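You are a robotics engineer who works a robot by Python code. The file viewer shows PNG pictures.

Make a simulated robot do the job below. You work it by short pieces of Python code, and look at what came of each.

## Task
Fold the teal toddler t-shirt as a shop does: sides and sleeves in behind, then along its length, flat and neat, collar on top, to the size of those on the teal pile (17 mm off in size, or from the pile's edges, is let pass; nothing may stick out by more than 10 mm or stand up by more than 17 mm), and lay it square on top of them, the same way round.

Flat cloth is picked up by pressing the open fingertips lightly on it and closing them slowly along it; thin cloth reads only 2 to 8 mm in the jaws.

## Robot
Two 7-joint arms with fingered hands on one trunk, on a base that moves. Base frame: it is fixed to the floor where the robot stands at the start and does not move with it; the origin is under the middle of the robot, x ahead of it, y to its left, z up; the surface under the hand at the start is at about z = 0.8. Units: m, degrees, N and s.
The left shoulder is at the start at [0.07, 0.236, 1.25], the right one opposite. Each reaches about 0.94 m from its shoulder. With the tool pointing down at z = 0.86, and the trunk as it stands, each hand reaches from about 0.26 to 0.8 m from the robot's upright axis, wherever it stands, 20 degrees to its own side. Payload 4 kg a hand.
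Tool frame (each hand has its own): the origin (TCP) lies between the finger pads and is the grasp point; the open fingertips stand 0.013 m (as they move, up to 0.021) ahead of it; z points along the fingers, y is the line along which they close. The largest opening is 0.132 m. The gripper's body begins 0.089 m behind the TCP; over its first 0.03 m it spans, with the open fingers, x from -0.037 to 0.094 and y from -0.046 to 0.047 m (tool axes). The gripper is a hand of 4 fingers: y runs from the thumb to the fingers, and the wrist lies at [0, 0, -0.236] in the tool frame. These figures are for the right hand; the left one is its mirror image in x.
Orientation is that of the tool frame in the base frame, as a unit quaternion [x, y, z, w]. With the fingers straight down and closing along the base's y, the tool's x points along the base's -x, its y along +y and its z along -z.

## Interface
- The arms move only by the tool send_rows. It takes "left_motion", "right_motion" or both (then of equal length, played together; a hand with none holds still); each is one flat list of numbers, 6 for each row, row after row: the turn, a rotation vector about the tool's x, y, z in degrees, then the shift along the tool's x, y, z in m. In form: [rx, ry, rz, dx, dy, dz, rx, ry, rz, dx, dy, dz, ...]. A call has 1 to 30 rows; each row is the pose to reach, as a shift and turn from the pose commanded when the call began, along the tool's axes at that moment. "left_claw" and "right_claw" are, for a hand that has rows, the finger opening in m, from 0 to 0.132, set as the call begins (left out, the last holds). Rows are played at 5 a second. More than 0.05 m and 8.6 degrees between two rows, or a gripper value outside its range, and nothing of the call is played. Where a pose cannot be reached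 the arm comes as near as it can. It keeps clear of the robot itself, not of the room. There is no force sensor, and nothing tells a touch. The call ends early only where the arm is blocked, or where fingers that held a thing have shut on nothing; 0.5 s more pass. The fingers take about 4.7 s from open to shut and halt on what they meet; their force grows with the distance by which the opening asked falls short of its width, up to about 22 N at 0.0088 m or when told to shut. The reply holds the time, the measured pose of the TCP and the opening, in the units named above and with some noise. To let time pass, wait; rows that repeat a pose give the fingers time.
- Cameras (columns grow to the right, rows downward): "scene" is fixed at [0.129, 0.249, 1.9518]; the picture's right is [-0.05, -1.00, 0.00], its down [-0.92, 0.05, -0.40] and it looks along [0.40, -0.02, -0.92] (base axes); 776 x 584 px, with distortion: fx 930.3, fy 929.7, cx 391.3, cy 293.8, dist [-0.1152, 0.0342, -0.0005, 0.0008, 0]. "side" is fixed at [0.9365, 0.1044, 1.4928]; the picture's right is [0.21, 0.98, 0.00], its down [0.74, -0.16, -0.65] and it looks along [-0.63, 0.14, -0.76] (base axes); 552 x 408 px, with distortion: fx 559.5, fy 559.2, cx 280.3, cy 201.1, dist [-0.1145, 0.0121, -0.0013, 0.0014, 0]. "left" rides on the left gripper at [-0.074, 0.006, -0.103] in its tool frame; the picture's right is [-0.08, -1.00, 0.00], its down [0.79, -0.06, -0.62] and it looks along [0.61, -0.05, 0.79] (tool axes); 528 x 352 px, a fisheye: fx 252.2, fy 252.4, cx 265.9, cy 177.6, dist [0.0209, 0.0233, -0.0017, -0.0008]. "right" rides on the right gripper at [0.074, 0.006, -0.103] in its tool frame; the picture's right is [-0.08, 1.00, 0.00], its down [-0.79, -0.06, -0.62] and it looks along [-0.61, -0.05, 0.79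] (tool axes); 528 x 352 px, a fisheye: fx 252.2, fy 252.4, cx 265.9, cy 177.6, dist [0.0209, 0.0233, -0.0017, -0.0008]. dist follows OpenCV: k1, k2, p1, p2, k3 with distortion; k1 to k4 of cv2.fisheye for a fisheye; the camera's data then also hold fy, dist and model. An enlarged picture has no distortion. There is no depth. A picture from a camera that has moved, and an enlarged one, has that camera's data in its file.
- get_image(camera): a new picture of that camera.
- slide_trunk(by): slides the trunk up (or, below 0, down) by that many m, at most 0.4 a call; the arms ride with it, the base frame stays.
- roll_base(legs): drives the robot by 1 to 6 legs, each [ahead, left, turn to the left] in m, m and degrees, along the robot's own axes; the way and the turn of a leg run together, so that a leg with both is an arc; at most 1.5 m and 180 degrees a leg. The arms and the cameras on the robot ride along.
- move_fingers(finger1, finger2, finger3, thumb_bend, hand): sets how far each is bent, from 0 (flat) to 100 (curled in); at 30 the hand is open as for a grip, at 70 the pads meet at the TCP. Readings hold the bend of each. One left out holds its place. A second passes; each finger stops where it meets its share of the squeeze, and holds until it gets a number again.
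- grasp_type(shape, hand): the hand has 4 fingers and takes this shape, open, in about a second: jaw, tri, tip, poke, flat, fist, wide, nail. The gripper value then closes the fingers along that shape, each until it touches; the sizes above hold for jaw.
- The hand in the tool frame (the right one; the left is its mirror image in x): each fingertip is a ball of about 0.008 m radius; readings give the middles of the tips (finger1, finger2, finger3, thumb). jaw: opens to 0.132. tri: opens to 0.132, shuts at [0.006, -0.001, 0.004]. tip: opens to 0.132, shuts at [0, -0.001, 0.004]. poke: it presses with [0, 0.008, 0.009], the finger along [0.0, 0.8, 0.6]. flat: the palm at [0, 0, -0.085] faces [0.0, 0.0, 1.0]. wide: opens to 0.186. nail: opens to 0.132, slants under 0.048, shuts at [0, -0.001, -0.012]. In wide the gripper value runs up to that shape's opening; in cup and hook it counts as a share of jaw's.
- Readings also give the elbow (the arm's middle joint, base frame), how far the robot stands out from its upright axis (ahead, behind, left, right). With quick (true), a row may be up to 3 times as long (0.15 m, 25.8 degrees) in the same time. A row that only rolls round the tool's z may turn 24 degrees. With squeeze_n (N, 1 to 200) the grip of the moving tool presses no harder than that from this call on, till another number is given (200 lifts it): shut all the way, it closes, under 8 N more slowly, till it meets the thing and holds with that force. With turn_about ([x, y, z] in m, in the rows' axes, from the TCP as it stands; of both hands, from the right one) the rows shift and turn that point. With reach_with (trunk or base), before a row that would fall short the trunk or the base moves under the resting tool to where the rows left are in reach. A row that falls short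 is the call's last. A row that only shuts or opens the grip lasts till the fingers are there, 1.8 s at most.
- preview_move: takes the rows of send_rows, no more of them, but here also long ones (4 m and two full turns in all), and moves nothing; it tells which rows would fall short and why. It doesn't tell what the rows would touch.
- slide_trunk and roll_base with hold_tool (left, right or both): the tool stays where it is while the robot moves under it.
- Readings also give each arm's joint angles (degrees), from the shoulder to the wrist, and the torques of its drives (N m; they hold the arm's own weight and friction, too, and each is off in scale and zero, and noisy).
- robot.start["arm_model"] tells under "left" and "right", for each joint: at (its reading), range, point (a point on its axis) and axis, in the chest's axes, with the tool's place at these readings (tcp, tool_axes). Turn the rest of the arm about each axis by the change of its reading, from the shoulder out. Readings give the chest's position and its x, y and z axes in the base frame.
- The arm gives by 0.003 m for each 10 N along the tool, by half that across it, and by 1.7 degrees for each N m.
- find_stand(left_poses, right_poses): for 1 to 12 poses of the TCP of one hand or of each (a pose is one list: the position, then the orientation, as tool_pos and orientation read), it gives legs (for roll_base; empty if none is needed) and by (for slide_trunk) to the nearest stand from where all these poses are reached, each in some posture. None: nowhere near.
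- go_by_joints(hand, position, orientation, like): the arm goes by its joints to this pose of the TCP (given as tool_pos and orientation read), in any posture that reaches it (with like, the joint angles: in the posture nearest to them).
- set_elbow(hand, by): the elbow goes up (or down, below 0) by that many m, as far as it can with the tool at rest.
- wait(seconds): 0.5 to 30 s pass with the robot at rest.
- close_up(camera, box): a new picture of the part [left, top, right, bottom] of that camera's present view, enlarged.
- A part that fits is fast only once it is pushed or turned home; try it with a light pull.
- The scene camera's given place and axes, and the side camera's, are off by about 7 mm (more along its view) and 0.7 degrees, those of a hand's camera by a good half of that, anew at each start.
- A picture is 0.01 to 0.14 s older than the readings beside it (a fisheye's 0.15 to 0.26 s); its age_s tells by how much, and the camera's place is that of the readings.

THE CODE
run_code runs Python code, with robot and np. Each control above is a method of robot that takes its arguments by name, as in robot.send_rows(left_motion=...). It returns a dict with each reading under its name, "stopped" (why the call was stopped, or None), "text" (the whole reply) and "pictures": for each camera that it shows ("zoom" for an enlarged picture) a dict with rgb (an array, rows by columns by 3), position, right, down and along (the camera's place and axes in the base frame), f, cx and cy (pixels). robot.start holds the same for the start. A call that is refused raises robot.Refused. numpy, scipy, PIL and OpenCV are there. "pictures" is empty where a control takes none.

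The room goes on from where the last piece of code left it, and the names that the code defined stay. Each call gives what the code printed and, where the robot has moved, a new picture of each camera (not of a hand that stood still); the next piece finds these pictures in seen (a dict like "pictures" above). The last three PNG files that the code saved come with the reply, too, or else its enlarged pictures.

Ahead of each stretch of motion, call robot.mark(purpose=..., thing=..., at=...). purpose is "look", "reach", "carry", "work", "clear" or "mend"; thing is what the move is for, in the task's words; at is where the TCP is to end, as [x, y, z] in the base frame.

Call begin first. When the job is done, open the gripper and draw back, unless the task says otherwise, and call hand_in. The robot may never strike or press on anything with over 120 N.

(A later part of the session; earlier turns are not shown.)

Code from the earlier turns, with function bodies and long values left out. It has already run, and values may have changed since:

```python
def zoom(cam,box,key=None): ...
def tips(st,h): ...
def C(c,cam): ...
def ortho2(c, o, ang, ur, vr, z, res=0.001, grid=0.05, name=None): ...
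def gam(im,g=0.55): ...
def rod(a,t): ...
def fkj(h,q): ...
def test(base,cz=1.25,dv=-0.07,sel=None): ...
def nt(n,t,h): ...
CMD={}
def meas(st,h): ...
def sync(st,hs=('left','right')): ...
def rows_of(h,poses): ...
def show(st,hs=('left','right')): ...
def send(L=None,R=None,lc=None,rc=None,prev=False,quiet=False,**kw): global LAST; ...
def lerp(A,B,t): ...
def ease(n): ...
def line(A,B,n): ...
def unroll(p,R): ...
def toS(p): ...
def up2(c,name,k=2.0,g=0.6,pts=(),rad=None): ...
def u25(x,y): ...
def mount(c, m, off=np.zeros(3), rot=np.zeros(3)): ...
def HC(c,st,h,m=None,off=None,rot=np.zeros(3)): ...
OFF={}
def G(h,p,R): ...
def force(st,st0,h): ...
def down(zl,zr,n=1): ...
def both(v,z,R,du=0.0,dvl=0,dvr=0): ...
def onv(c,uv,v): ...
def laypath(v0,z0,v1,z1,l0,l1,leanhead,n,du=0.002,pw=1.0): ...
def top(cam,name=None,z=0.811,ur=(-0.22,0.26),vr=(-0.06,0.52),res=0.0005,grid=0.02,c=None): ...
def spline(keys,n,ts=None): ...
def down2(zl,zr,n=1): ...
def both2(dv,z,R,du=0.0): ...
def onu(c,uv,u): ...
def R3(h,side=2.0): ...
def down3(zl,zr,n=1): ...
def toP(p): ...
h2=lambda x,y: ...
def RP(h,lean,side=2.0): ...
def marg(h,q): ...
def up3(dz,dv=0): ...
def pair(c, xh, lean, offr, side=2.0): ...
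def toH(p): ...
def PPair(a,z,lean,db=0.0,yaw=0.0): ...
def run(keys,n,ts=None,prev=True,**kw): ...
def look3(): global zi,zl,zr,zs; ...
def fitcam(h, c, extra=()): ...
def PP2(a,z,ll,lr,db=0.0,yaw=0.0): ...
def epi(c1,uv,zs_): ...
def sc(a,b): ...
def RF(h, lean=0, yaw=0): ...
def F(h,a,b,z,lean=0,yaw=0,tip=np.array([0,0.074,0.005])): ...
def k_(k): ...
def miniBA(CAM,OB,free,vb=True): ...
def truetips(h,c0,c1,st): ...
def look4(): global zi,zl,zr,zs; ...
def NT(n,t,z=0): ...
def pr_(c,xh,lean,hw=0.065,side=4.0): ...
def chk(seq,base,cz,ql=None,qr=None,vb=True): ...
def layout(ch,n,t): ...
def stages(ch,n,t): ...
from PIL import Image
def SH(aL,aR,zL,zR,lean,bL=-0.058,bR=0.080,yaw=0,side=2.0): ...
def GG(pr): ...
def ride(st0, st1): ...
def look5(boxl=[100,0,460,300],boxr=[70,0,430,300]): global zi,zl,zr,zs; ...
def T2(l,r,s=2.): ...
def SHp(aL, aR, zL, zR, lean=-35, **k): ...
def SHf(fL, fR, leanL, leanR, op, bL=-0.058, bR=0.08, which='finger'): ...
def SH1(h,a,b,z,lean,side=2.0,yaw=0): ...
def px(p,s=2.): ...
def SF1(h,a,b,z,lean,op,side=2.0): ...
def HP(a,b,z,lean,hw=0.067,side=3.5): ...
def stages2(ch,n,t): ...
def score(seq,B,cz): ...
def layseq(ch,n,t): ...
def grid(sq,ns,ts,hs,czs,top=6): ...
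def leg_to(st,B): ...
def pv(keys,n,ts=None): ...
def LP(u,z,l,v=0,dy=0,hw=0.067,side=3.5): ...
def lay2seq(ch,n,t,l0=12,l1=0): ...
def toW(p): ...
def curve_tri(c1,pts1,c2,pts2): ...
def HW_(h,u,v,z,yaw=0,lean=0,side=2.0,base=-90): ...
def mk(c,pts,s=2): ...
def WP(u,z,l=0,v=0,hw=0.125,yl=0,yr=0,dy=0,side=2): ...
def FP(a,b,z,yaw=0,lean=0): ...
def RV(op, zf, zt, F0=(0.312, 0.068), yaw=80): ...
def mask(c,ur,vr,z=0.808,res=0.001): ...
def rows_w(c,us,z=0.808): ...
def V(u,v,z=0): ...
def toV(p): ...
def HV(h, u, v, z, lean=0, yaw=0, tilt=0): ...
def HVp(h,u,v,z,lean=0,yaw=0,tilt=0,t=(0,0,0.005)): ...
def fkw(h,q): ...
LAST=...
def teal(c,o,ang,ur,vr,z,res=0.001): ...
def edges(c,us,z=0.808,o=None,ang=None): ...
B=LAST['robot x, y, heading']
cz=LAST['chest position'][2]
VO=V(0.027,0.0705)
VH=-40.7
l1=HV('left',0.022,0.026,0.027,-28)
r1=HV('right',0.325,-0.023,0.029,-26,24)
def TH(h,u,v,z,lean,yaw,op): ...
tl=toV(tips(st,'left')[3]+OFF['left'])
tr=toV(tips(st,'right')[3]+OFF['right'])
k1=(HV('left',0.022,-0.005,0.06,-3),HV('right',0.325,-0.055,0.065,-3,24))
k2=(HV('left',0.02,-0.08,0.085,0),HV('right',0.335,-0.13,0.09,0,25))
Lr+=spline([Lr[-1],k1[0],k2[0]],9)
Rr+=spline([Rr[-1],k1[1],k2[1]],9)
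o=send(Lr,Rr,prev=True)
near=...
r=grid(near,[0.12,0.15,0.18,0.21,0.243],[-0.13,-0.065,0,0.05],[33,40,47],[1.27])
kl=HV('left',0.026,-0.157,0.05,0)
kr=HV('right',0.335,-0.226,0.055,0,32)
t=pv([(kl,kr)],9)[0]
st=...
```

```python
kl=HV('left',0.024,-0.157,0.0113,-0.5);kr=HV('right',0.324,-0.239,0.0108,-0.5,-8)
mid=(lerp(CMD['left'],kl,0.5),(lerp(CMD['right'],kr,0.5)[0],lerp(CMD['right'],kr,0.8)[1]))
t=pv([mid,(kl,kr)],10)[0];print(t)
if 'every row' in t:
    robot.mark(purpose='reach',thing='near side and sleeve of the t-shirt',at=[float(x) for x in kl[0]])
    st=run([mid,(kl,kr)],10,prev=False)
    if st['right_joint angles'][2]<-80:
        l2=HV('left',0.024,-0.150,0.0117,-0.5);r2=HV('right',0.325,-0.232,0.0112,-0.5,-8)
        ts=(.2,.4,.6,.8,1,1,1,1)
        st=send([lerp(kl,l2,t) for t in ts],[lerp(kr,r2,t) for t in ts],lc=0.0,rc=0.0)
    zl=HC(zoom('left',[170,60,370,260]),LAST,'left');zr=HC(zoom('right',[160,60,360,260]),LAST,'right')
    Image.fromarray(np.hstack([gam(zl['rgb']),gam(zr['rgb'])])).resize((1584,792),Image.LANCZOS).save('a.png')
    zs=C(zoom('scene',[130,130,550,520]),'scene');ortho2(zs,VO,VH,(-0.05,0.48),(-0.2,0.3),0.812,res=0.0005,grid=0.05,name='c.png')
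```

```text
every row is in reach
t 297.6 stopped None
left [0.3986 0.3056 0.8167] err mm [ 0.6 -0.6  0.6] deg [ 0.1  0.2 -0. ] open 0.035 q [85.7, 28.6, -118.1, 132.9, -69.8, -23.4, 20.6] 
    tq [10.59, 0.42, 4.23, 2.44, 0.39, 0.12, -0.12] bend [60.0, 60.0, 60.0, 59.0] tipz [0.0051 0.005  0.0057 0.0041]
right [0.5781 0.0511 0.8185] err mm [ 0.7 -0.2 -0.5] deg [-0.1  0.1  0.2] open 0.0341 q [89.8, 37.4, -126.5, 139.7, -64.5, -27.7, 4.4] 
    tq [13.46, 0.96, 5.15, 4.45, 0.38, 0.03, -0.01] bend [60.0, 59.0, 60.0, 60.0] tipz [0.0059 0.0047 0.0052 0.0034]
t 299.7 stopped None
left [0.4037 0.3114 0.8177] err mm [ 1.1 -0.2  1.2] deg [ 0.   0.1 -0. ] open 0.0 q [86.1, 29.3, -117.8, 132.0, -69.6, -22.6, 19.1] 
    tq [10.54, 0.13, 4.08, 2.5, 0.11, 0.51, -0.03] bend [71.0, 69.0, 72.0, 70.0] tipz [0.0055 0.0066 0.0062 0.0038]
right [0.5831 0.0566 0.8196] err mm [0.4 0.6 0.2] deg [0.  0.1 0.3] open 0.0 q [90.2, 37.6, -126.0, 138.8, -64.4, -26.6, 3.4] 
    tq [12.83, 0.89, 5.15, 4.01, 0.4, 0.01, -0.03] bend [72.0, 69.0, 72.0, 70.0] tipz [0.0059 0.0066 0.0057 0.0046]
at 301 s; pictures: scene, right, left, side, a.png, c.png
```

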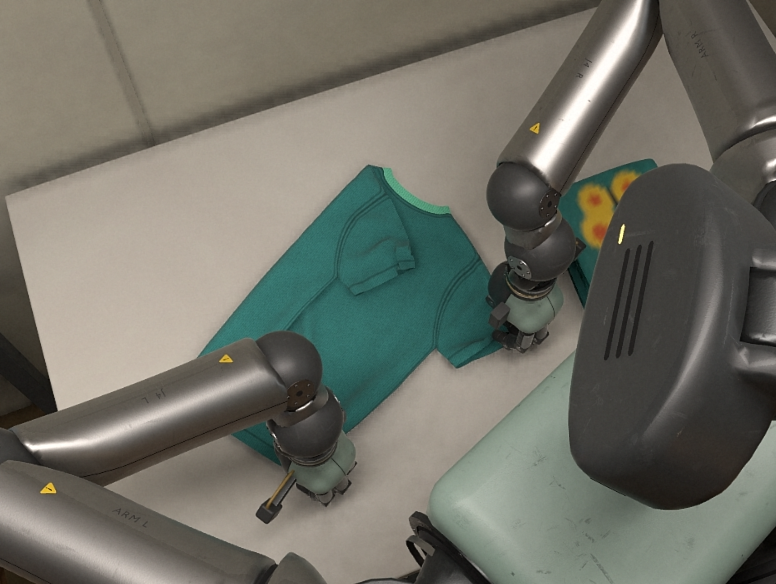

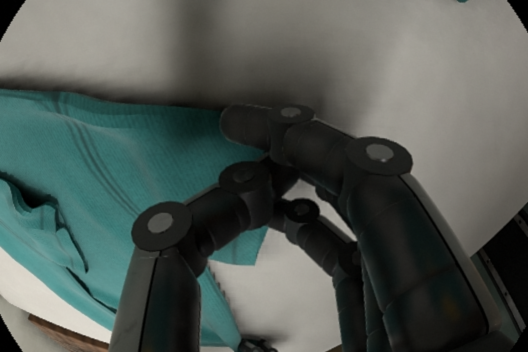

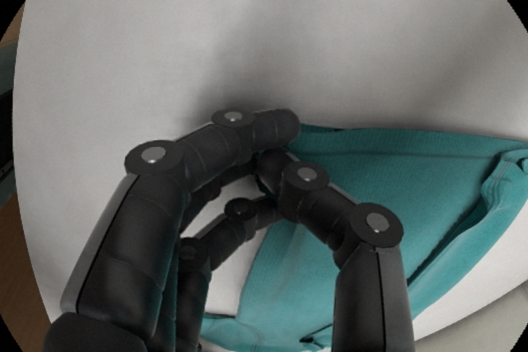

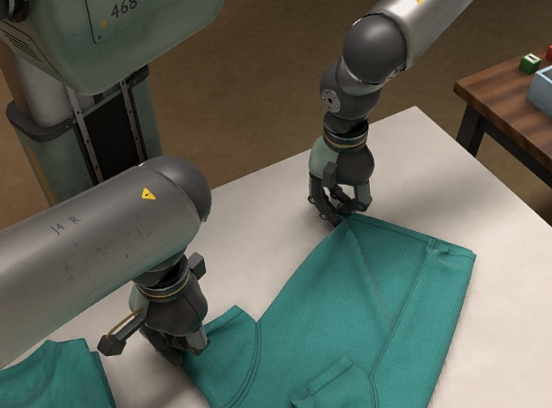

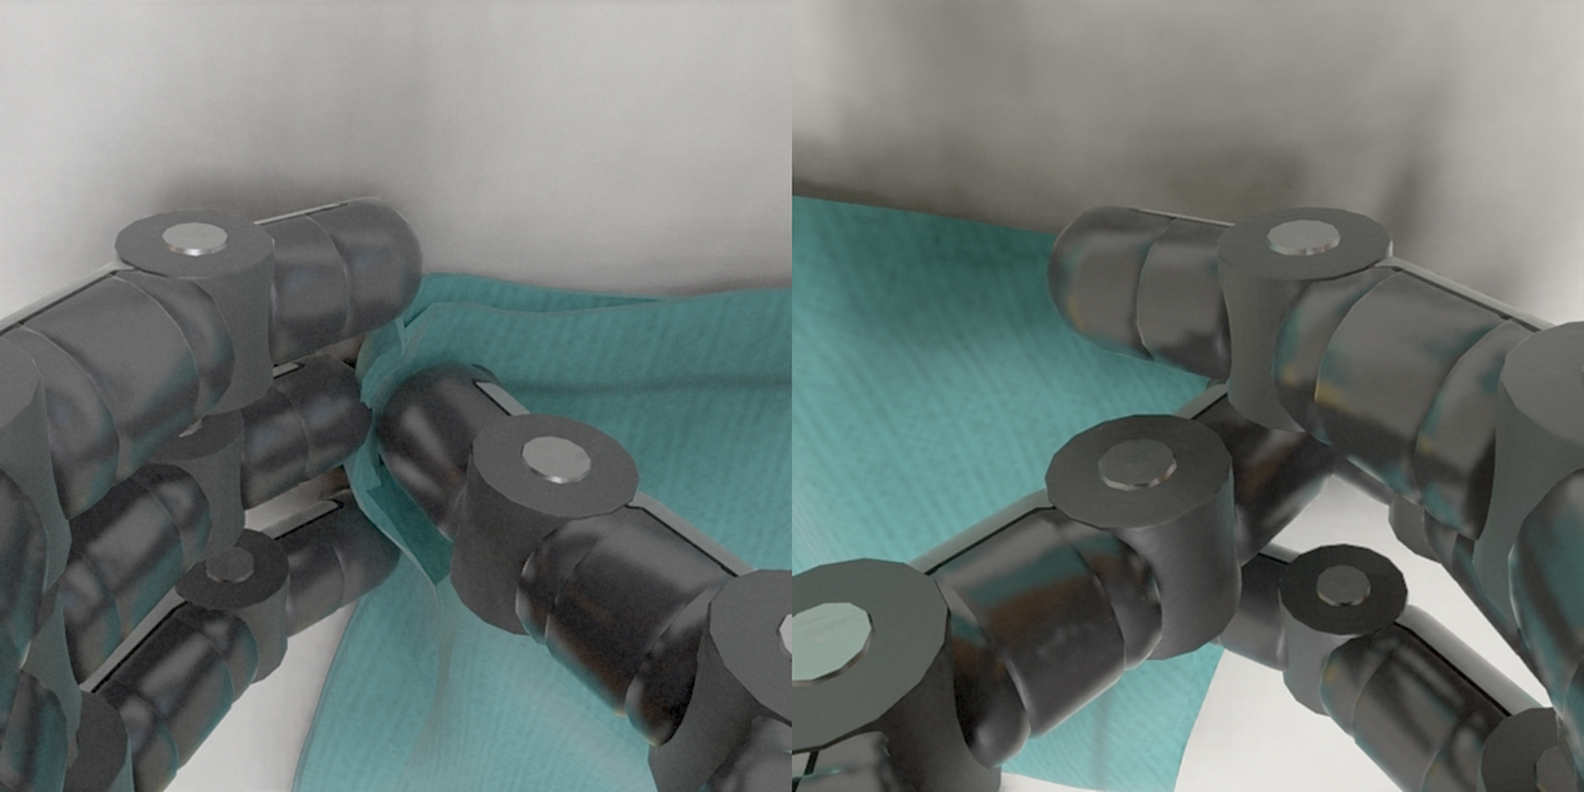

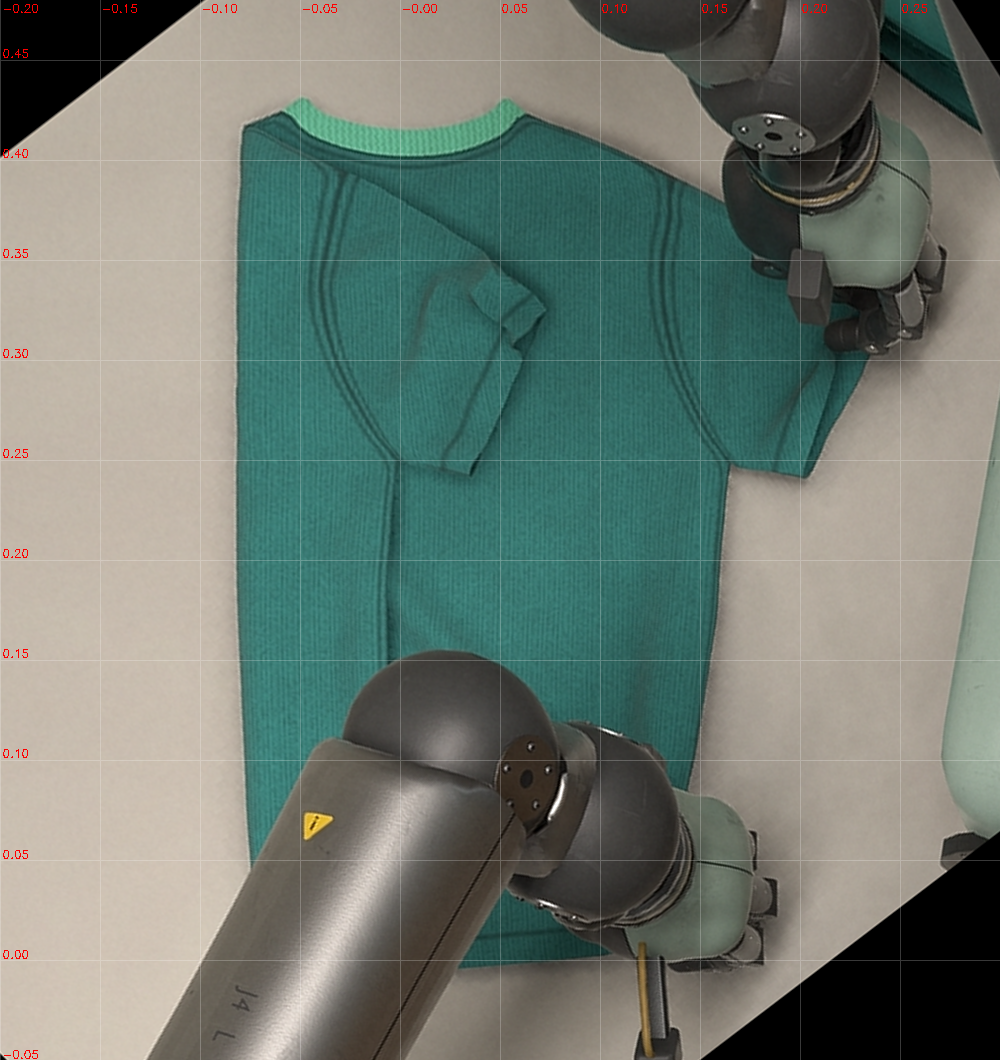

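```python
keys=[(HV('left',0.024,-0.138,0.034,5),HV('right',0.324,-0.215,0.058,6,-6))]
robot.mark(purpose='work',thing='near side and sleeve of the t-shirt',at=[float(x) for x in HV('left',0.024,-0.028,0.028,28)[0]])
st=run(keys,6)
zl=HC(zoom('left',[170,40,370,240]),LAST,'left');zr=HC(zoom('right',[140,40,360,260]),LAST,'right')
Image.fromarray(np.hstack([gam(zl['rgb']),gam(zr['rgb'])])).resize((1584,792),Image.LANCZOS).save('a.png')
```

```text
t 302.6 stopped None
left [0.4112 0.3207 0.8387] err mm [ 0.8  0.1 -0.1] deg [ 0.1 -0.3 -0. ] open 0.0 q [88.8, 32.6, -114.8, 129.9, -69.3, -12.4, 13.7] 
    tq [12.08, -0.22, 5.16, 2.0, 0.07, 0.04, -0.03] bend [77.0, 66.0, 78.0, 73.0] tipz [-0.0001  0.0085 -0.0004  0.0008]
right [0.5939 0.0697 0.8661] err mm [ 0.8  0.2 -0.1] deg [0.1 0.2 0.3] open 0.0 q [98.2, 38.9, -121.7, 137.6, -66.6, -8.8, 0.2] 
    tq [14.04, 0.65, 6.03, 2.77, 0.28, 0.2, -0.01] bend [72.0, 68.0, 72.0, 70.0] tipz [0.0054 0.007  0.0043 0.0015]
at 303 s; pictures: scene, right, left, side, a.png
```

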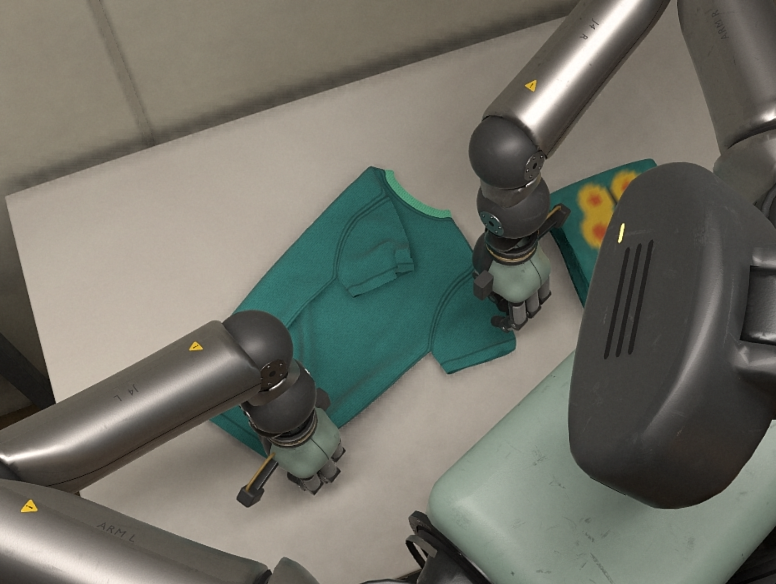

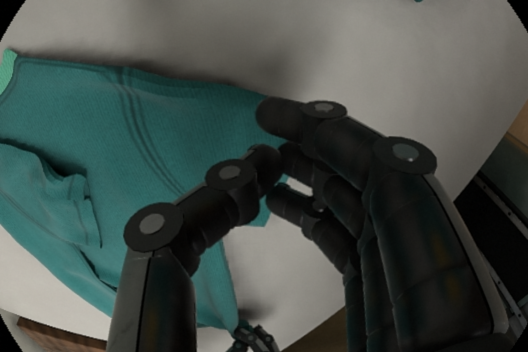

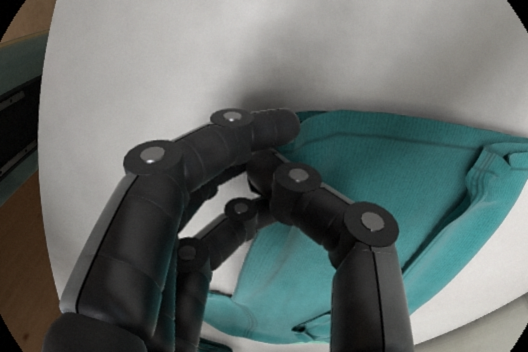

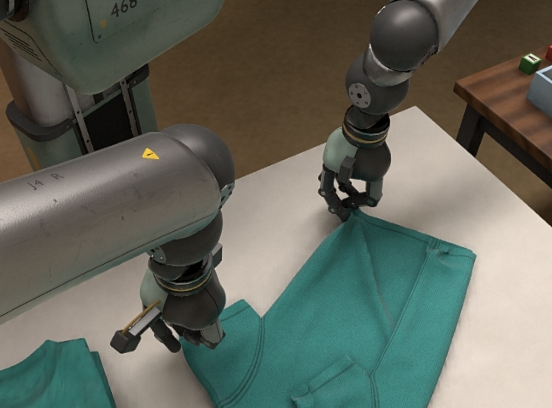

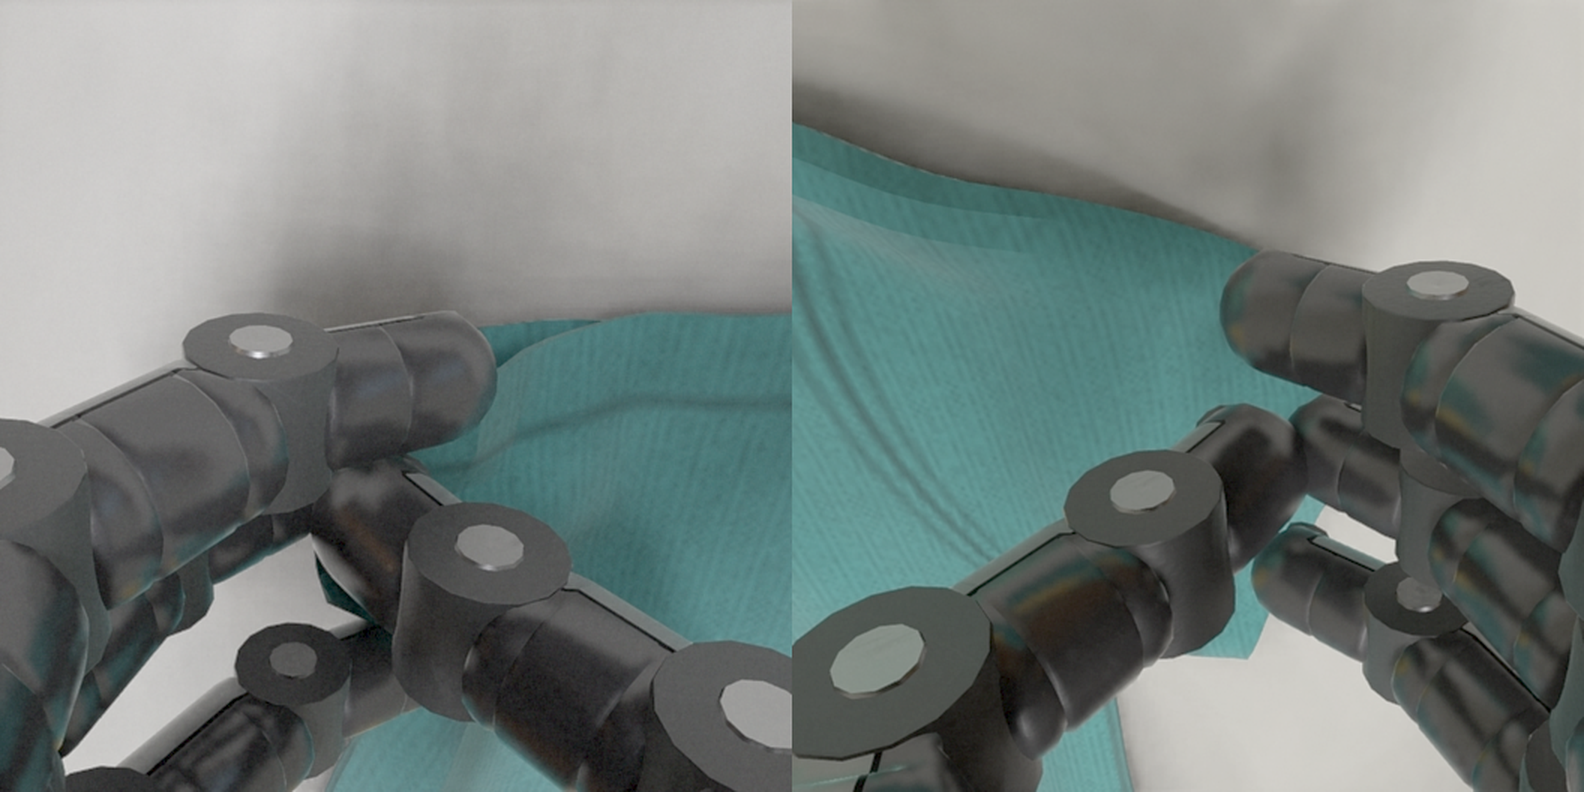

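```python
kr=HV('right',0.312,-0.213,0.05,0,-25)
robot.mark(purpose='mend',thing='near sleeve of the t-shirt',at=[float(x) for x in kr[0]])
st=send(None,line(CMD['right'],kr,6),rc=0.036)
zr=HC(zoom('right',[150,40,370,260]),LAST,'right');ortho2(zr,VO,VH,(0.22,0.40),(0.12,0.30),0.808,res=0.00025,grid=0.02,name='a.png')
zs=C(zoom('scene',[130,130,550,520]),'scene');ortho2(zs,VO,VH,(-0.05,0.48),(-0.2,0.3),0.812,res=0.0005,grid=0.05,name='c.png')
```

```text
t 304.5 stopped None
left [0.411  0.3205 0.8386] err mm [ 0.6 -0.1 -0.2] deg [ 0.1 -0.3 -0. ] open 0.0 q [88.8, 32.6, -114.9, 129.9, -69.3, -12.4, 13.7] 
    tq [12.1, 0.16, 5.2, 1.78, 0.07, 0.15, -0.07] bend [77.0, 66.0, 78.0, 73.0] tipz [-0.0001  0.0085 -0.0004  0.0008]
right [0.5856 0.0789 0.8582] err mm [0.3 0.  0. ] deg [ 0.   0.3 -0.1] open 0.0344 q [95.4, 35.9, -121.1, 140.3, -67.8, -18.1, 25.3] 
    tq [14.17, 1.12, 5.72, 3.42, 0.34, 0.19, -0.05] bend [59.0, 59.0, 59.0, 59.0] tipz [0.0058 0.0055 0.0065 0.0042]
at 304 s; pictures: scene, right, side, a.png, c.png
```

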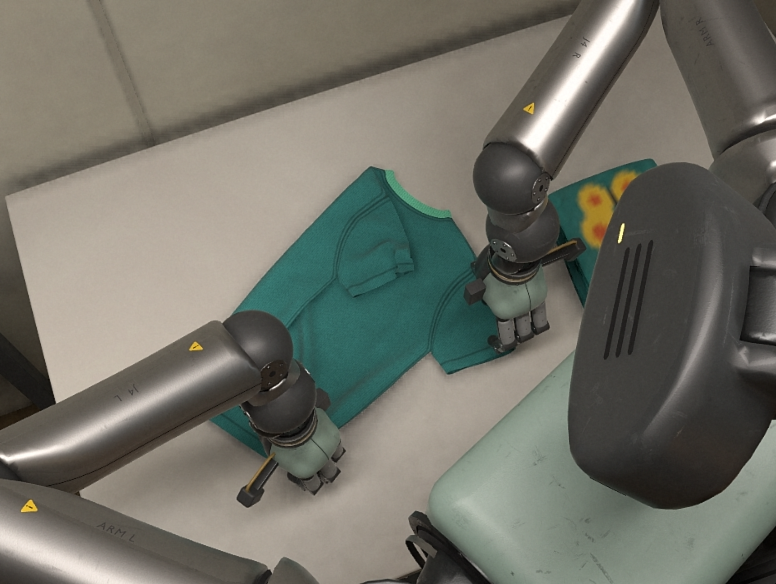

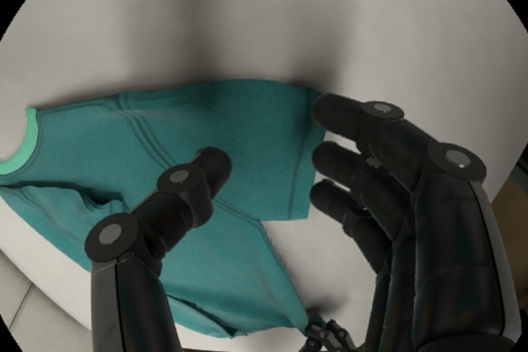

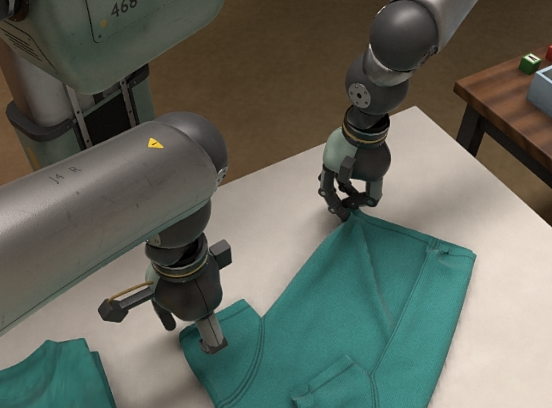

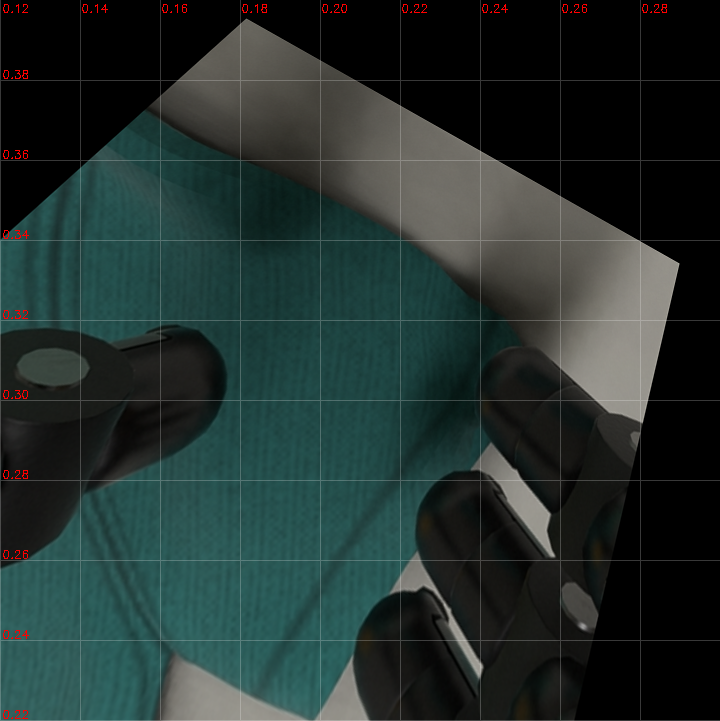

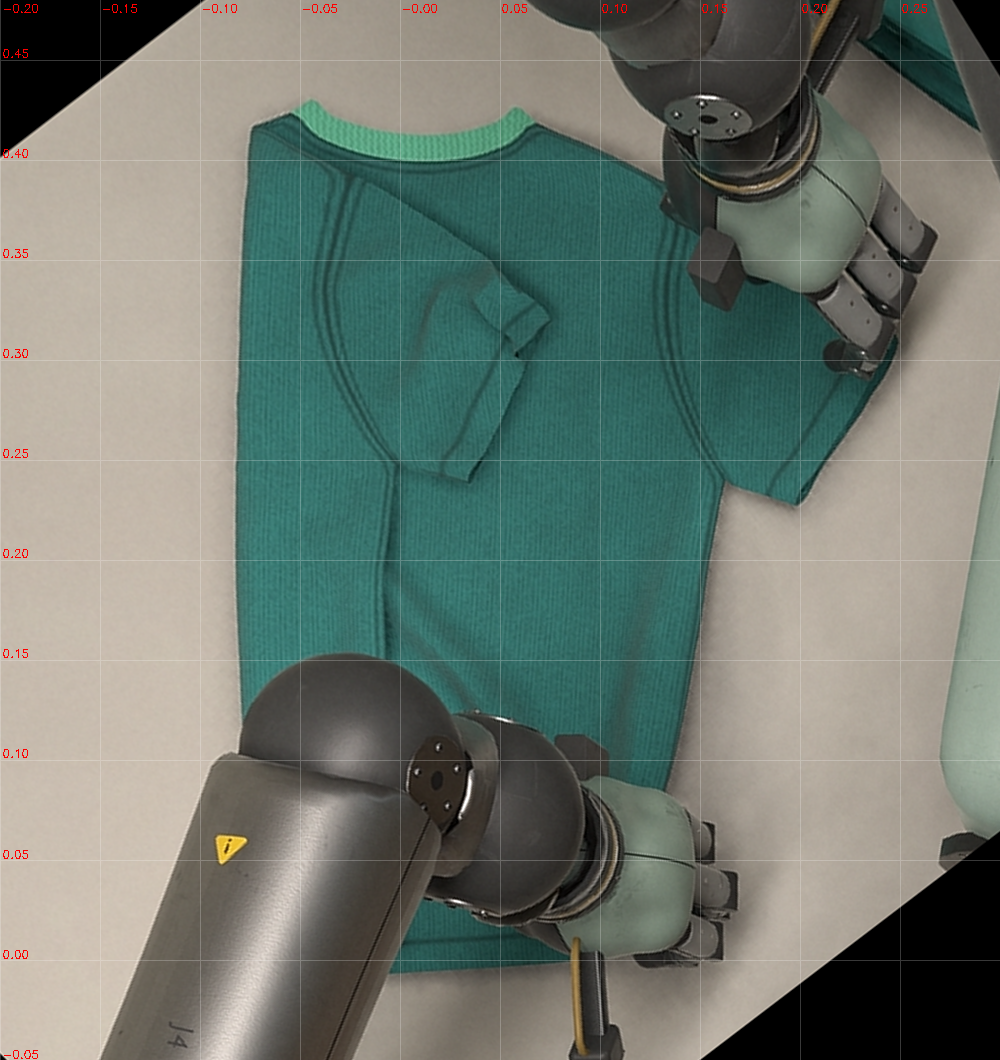

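```python
kr=HV('right',0.303,-0.2165,0.0098,0.5,-32);kl=HV('left',0.036,-0.140,0.032,5)
t=pv([(kl,kr)],6)[0];print(t)
if 'every row' in t:
    robot.mark(purpose='mend',thing='near sleeve of the t-shirt',at=[float(x) for x in kr[0]])
    st=run([(kl,kr)],6,prev=False)
    r2=HV('right',0.3055,-0.2125,0.0104,0.5,-32)
    st=send(None,[lerp(kr,r2,t) for t in(.2,.4,.6,.8,1,1,1,1)],rc=0.0)
    zr=HC(zoom('right',[140,40,360,260]),LAST,'right');Image.fromarray(gam(zr['rgb'])).resize((900,900),Image.LANCZOS).save('a.png')
    zs=C(zoom('scene',[130,130,550,520]),'scene');ortho2(zs,VO,VH,(-0.05,0.48),(-0.2,0.3),0.812,res=0.0005,grid=0.05,name='c.png')
```

```text
every row is in reach
t 306.3 stopped None
left [0.4192 0.3106 0.8362] err mm [ 1.  -0.7 -0.6] deg [ 0.1 -0.3 -0. ] open 0.0 q [88.1, 30.2, -114.3, 128.8, -69.4, -12.5, 15.1] 
    tq [12.35, 0.45, 5.32, 1.94, 0.22, 0.13, -0.12] bend [77.0, 66.0, 78.0, 73.0] tipz [-0.0001  0.0081 -0.0009  0.0008]
right [0.5765 0.0823 0.818 ] err mm [0.3 0.2 0. ] deg [-0.2  0.   0.4] open 0.0344 q [89.4, 33.2, -123.6, 135.2, -64.8, -23.3, 29.0] 
    tq [14.06, 0.84, 5.6, 4.1, 0.45, 0.1, 0.05] bend [59.0, 59.0, 59.0, 59.0] tipz [0.0058 0.0055 0.0049 0.0042]
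t 310.0 stopped None
left [0.4192 0.3108 0.8363] err mm [ 1.  -0.5 -0.5] deg [ 0.1 -0.3 -0. ] open 0.0 q [88.1, 30.2, -114.3, 128.8, -69.4, -12.5, 15.1] 
    tq [12.29, -0.21, 5.23, 1.85, 0.09, 0.14, -0.06] bend [77.0, 66.0, 78.0, 73.0] tipz [-0.0001  0.0081 -0.0009  0.0008]
right [0.581  0.0837 0.8188] err mm [0.3 0.2 0.2] deg [-0.1  0.1 -0.1] open 0.0 q [89.7, 33.8, -123.4, 134.8, -64.7, -22.6, 28.4] 
    tq [13.87, 0.67, 5.57, 3.47, 0.26, -0.05, 0.04] bend [78.0, 68.0, 77.0, 70.0] tipz [-0.0005  0.008   0.0002  0.0025]
at 310 s; pictures: scene, right, left, side, a.png, c.png
```

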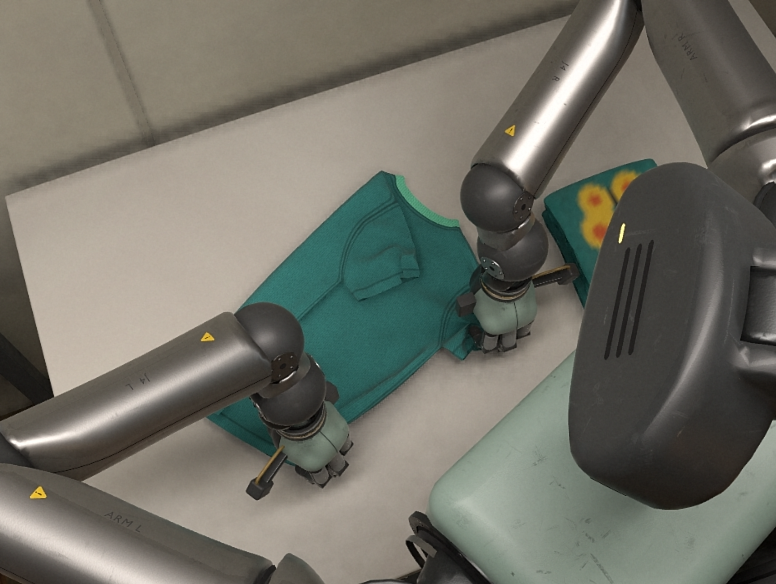

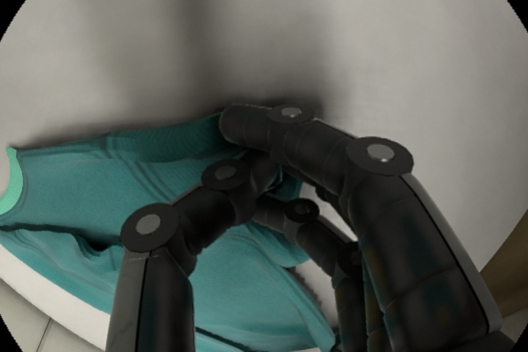

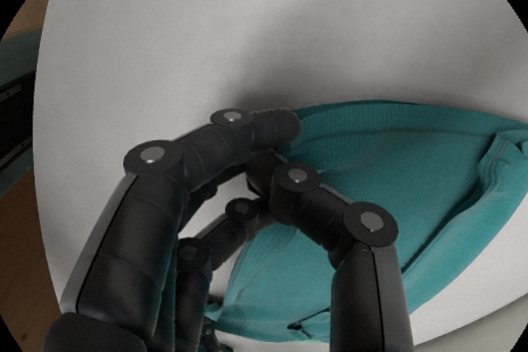

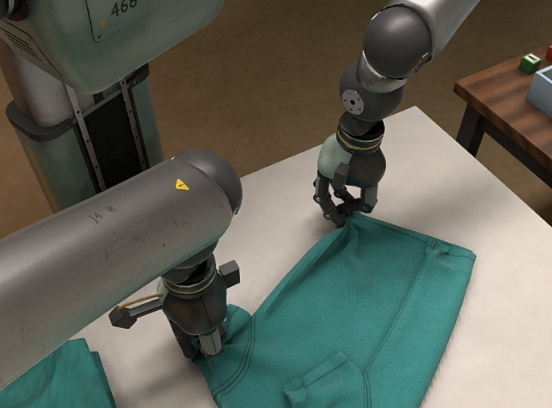

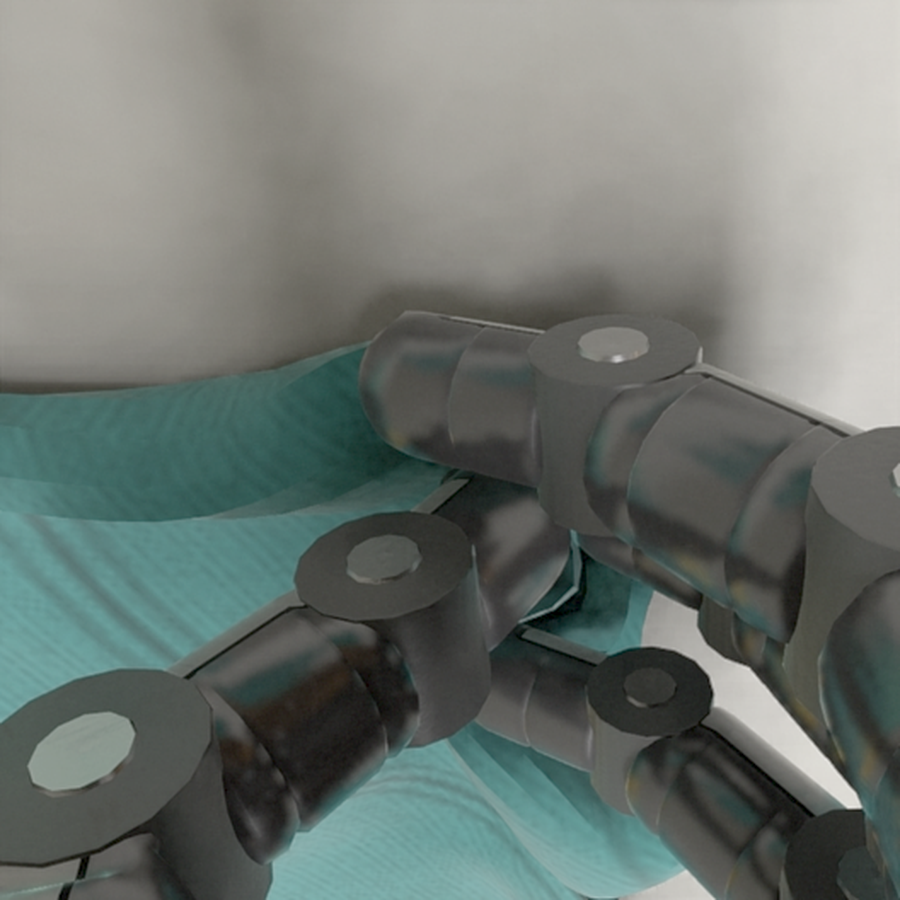

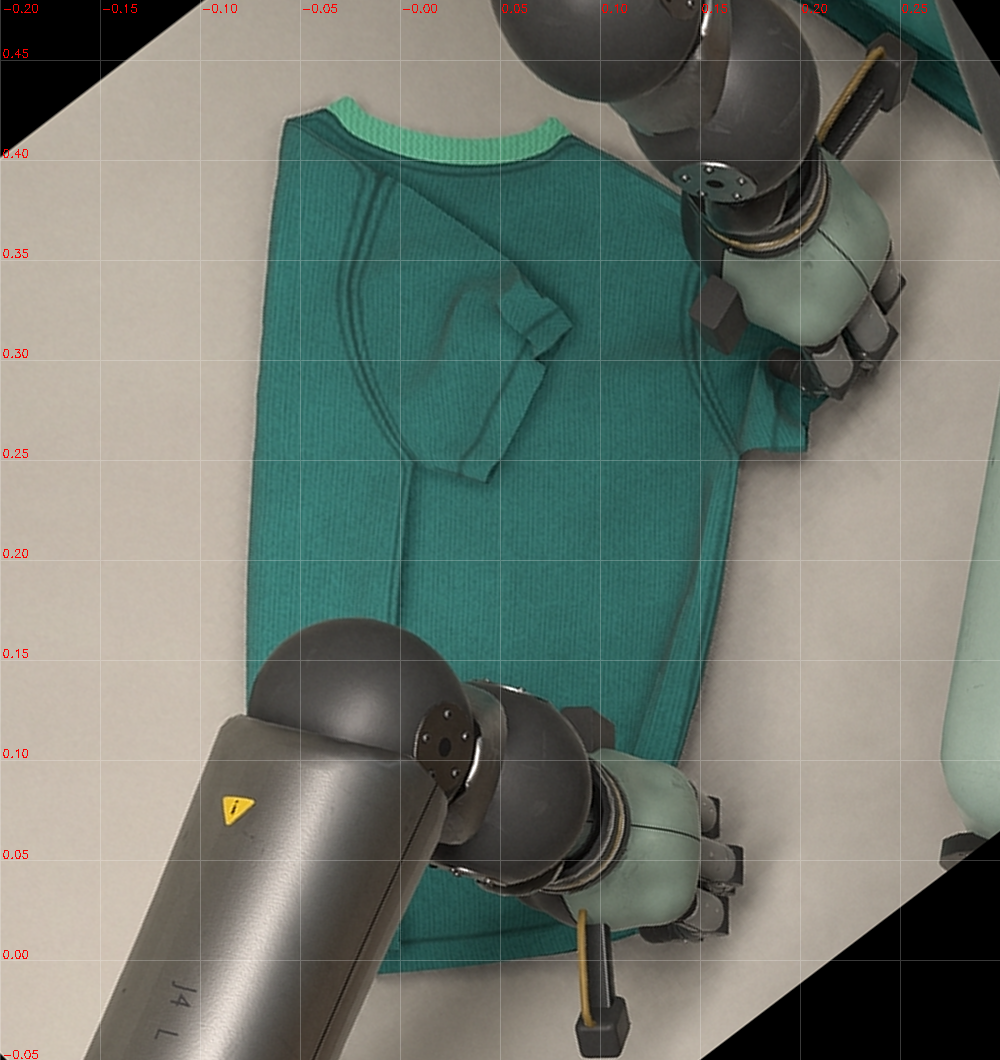

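```python
keys=[(HV('left',0.031,-0.138,0.036,5),HV('right',0.330,-0.205,0.035,2,-24)),(HV('left',0.028,-0.115,0.055,8),HV('right',0.340,-0.160,0.095,6,-14))]
robot.mark(purpose='work',thing='near side and sleeve of the t-shirt',at=[float(x) for x in HV('left',0.024,-0.028,0.028,28)[0]])
st=run(keys,10)
zr=HC(zoom('right',[140,40,360,260]),LAST,'right');Image.fromarray(gam(zr['rgb'])).resize((900,900),Image.LANCZOS).save('a.png')
zs=C(zoom('scene',[130,130,550,520]),'scene');ortho2(zs,VO,VH,(-0.05,0.48),(-0.2,0.3),0.812,res=0.0005,grid=0.05,name='c.png')
```

```text
t 312.4 stopped None
left [0.4293 0.3347 0.8594] err mm [ 0.9 -0.8 -0.4] deg [ 0.1  0.1 -0.1] open 0.0 q [92.0, 33.5, -113.0, 125.9, -69.8, -3.6, 9.3] 
    tq [12.86, 0.01, 5.21, 1.27, -0.52, 0.09, 0.01] bend [77.0, 66.0, 77.0, 73.0] tipz [-0.0001  0.0081 -0.0003  0.0008]
right [0.6414 0.1018 0.9033] err mm [0.3 1.  0.1] deg [ 0.1  0.1 -0.2] open 0.0 q [104.0, 41.6, -118.6, 131.3, -68.5, 1.4, 1.0] 
    tq [15.05, -0.32, 6.42, 1.71, -0.2, 0.19, 0.07] bend [78.0, 66.0, 76.0, 72.0] tipz [-0.0005  0.0093  0.0013  0.0007]
at 313 s; pictures: scene, right, left, side, a.png, c.png
```

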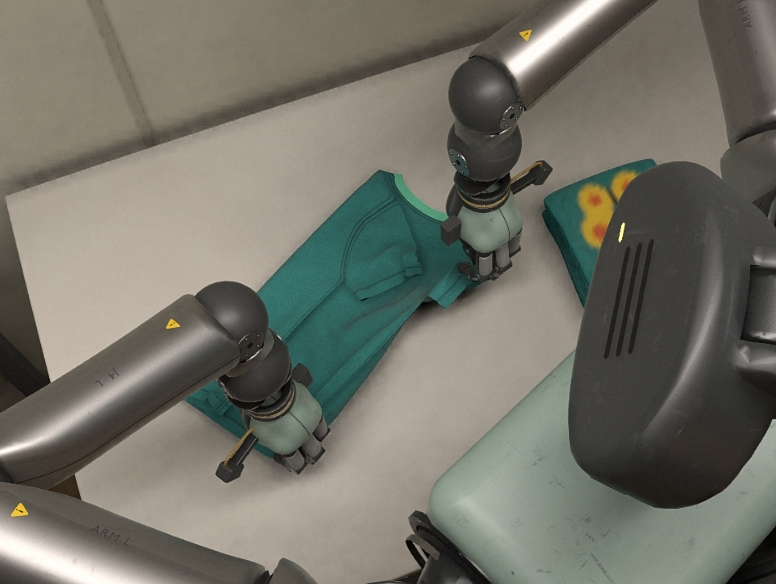

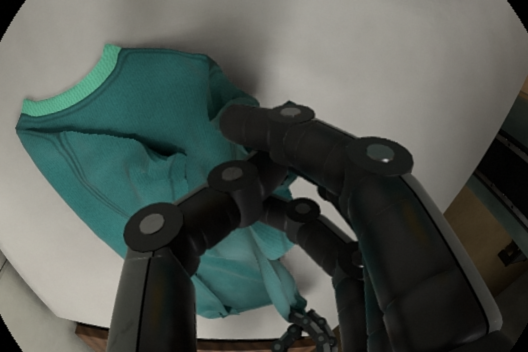

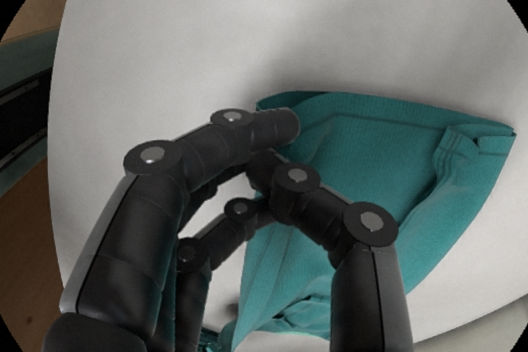

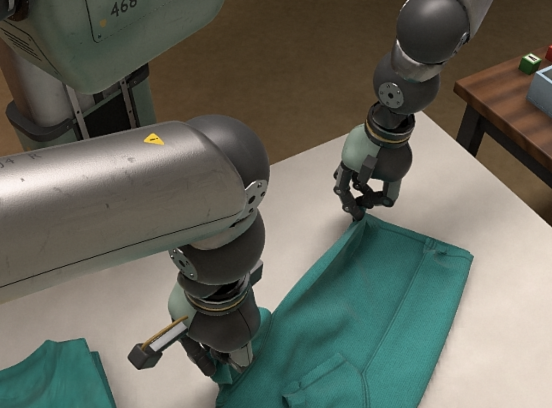

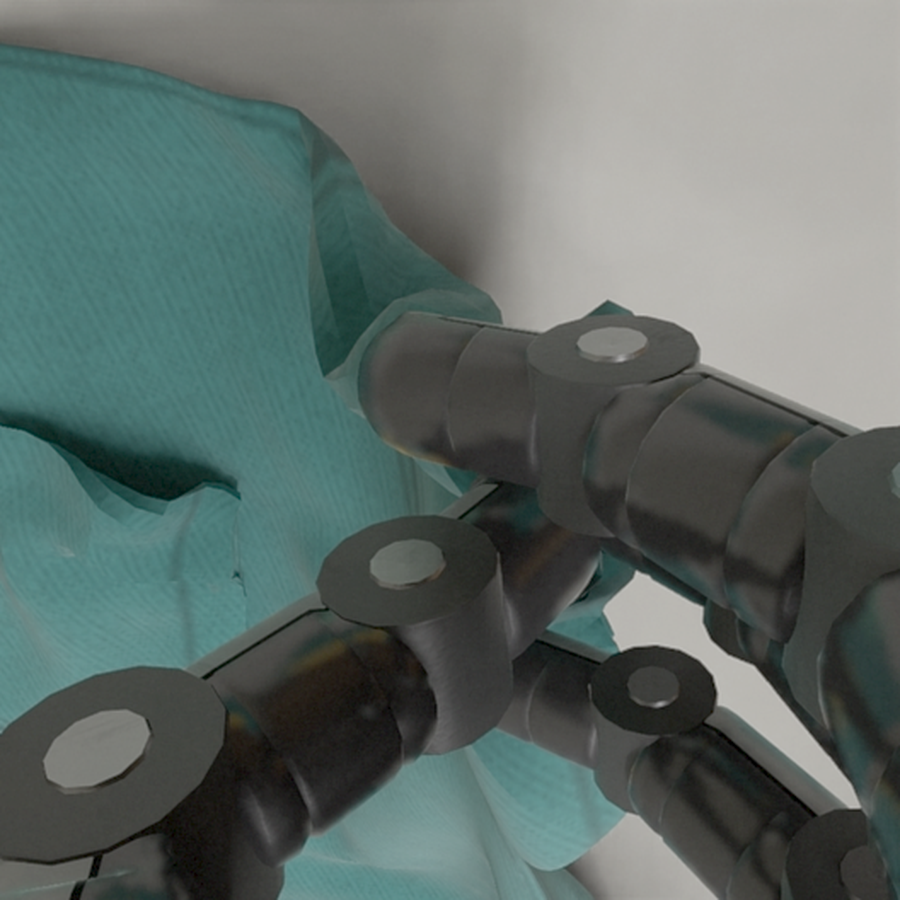

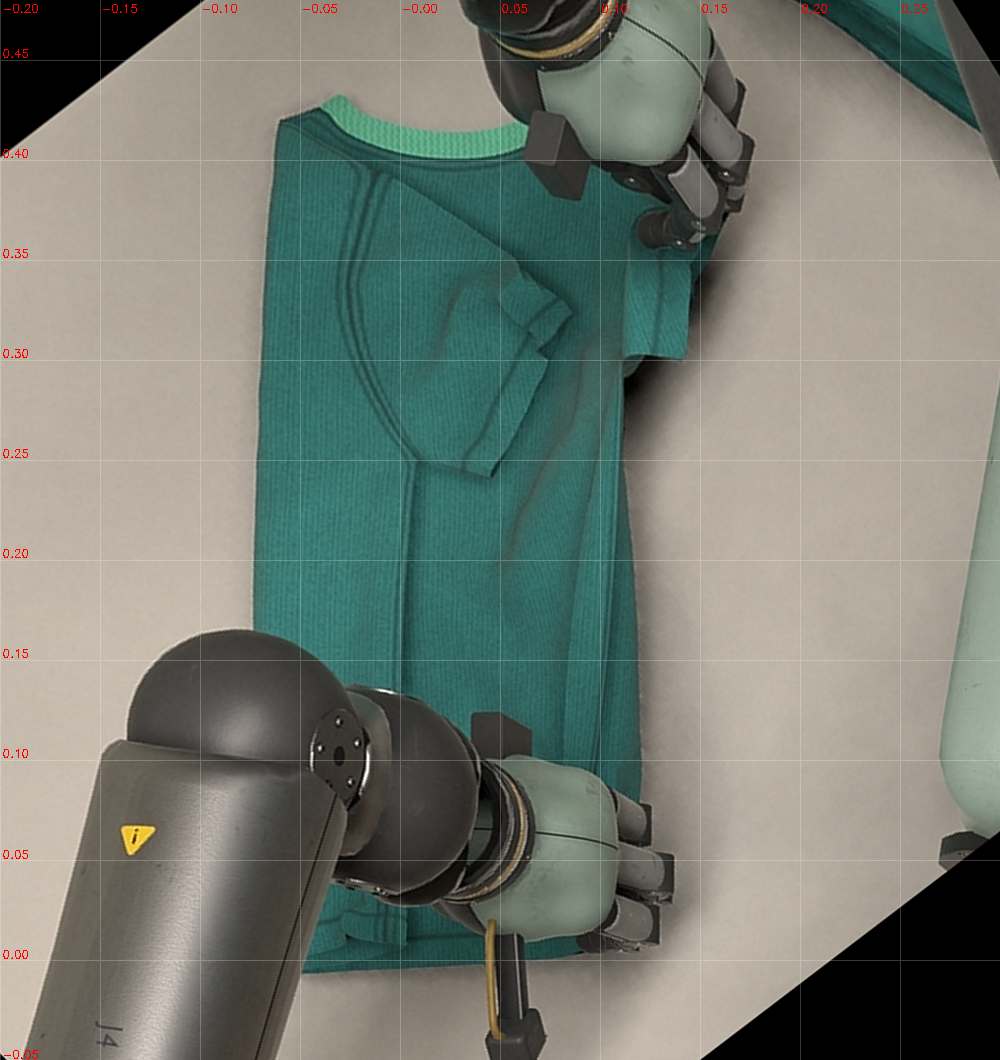

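```python
import inspect
def snap(names=('scene','side')):
    return {n:robot.get_image(camera=n)['pictures'][n] for n in names}
P=snap(('scene','side','left','right'))
a=ortho2(C(P['scene'],'scene'),VO,VH,(-0.08,0.52),(-0.18,0.30),0.808,0.001,0.05)
b=ortho2(C(P['side'],'side'),VO,VH,(-0.08,0.52),(-0.18,0.30),0.808,0.001,0.05)
Image.fromarray(np.hstack([a,b])).save('o.png')
Image.fromarray(P['scene']['rgb']).save('s.png')
Image.fromarray(np.vstack([np.hstack([P['left']['rgb'],P['right']['rgb']])])).save('h.png')
```

```text
at 313 s; pictures: o.png, s.png, h.png
```

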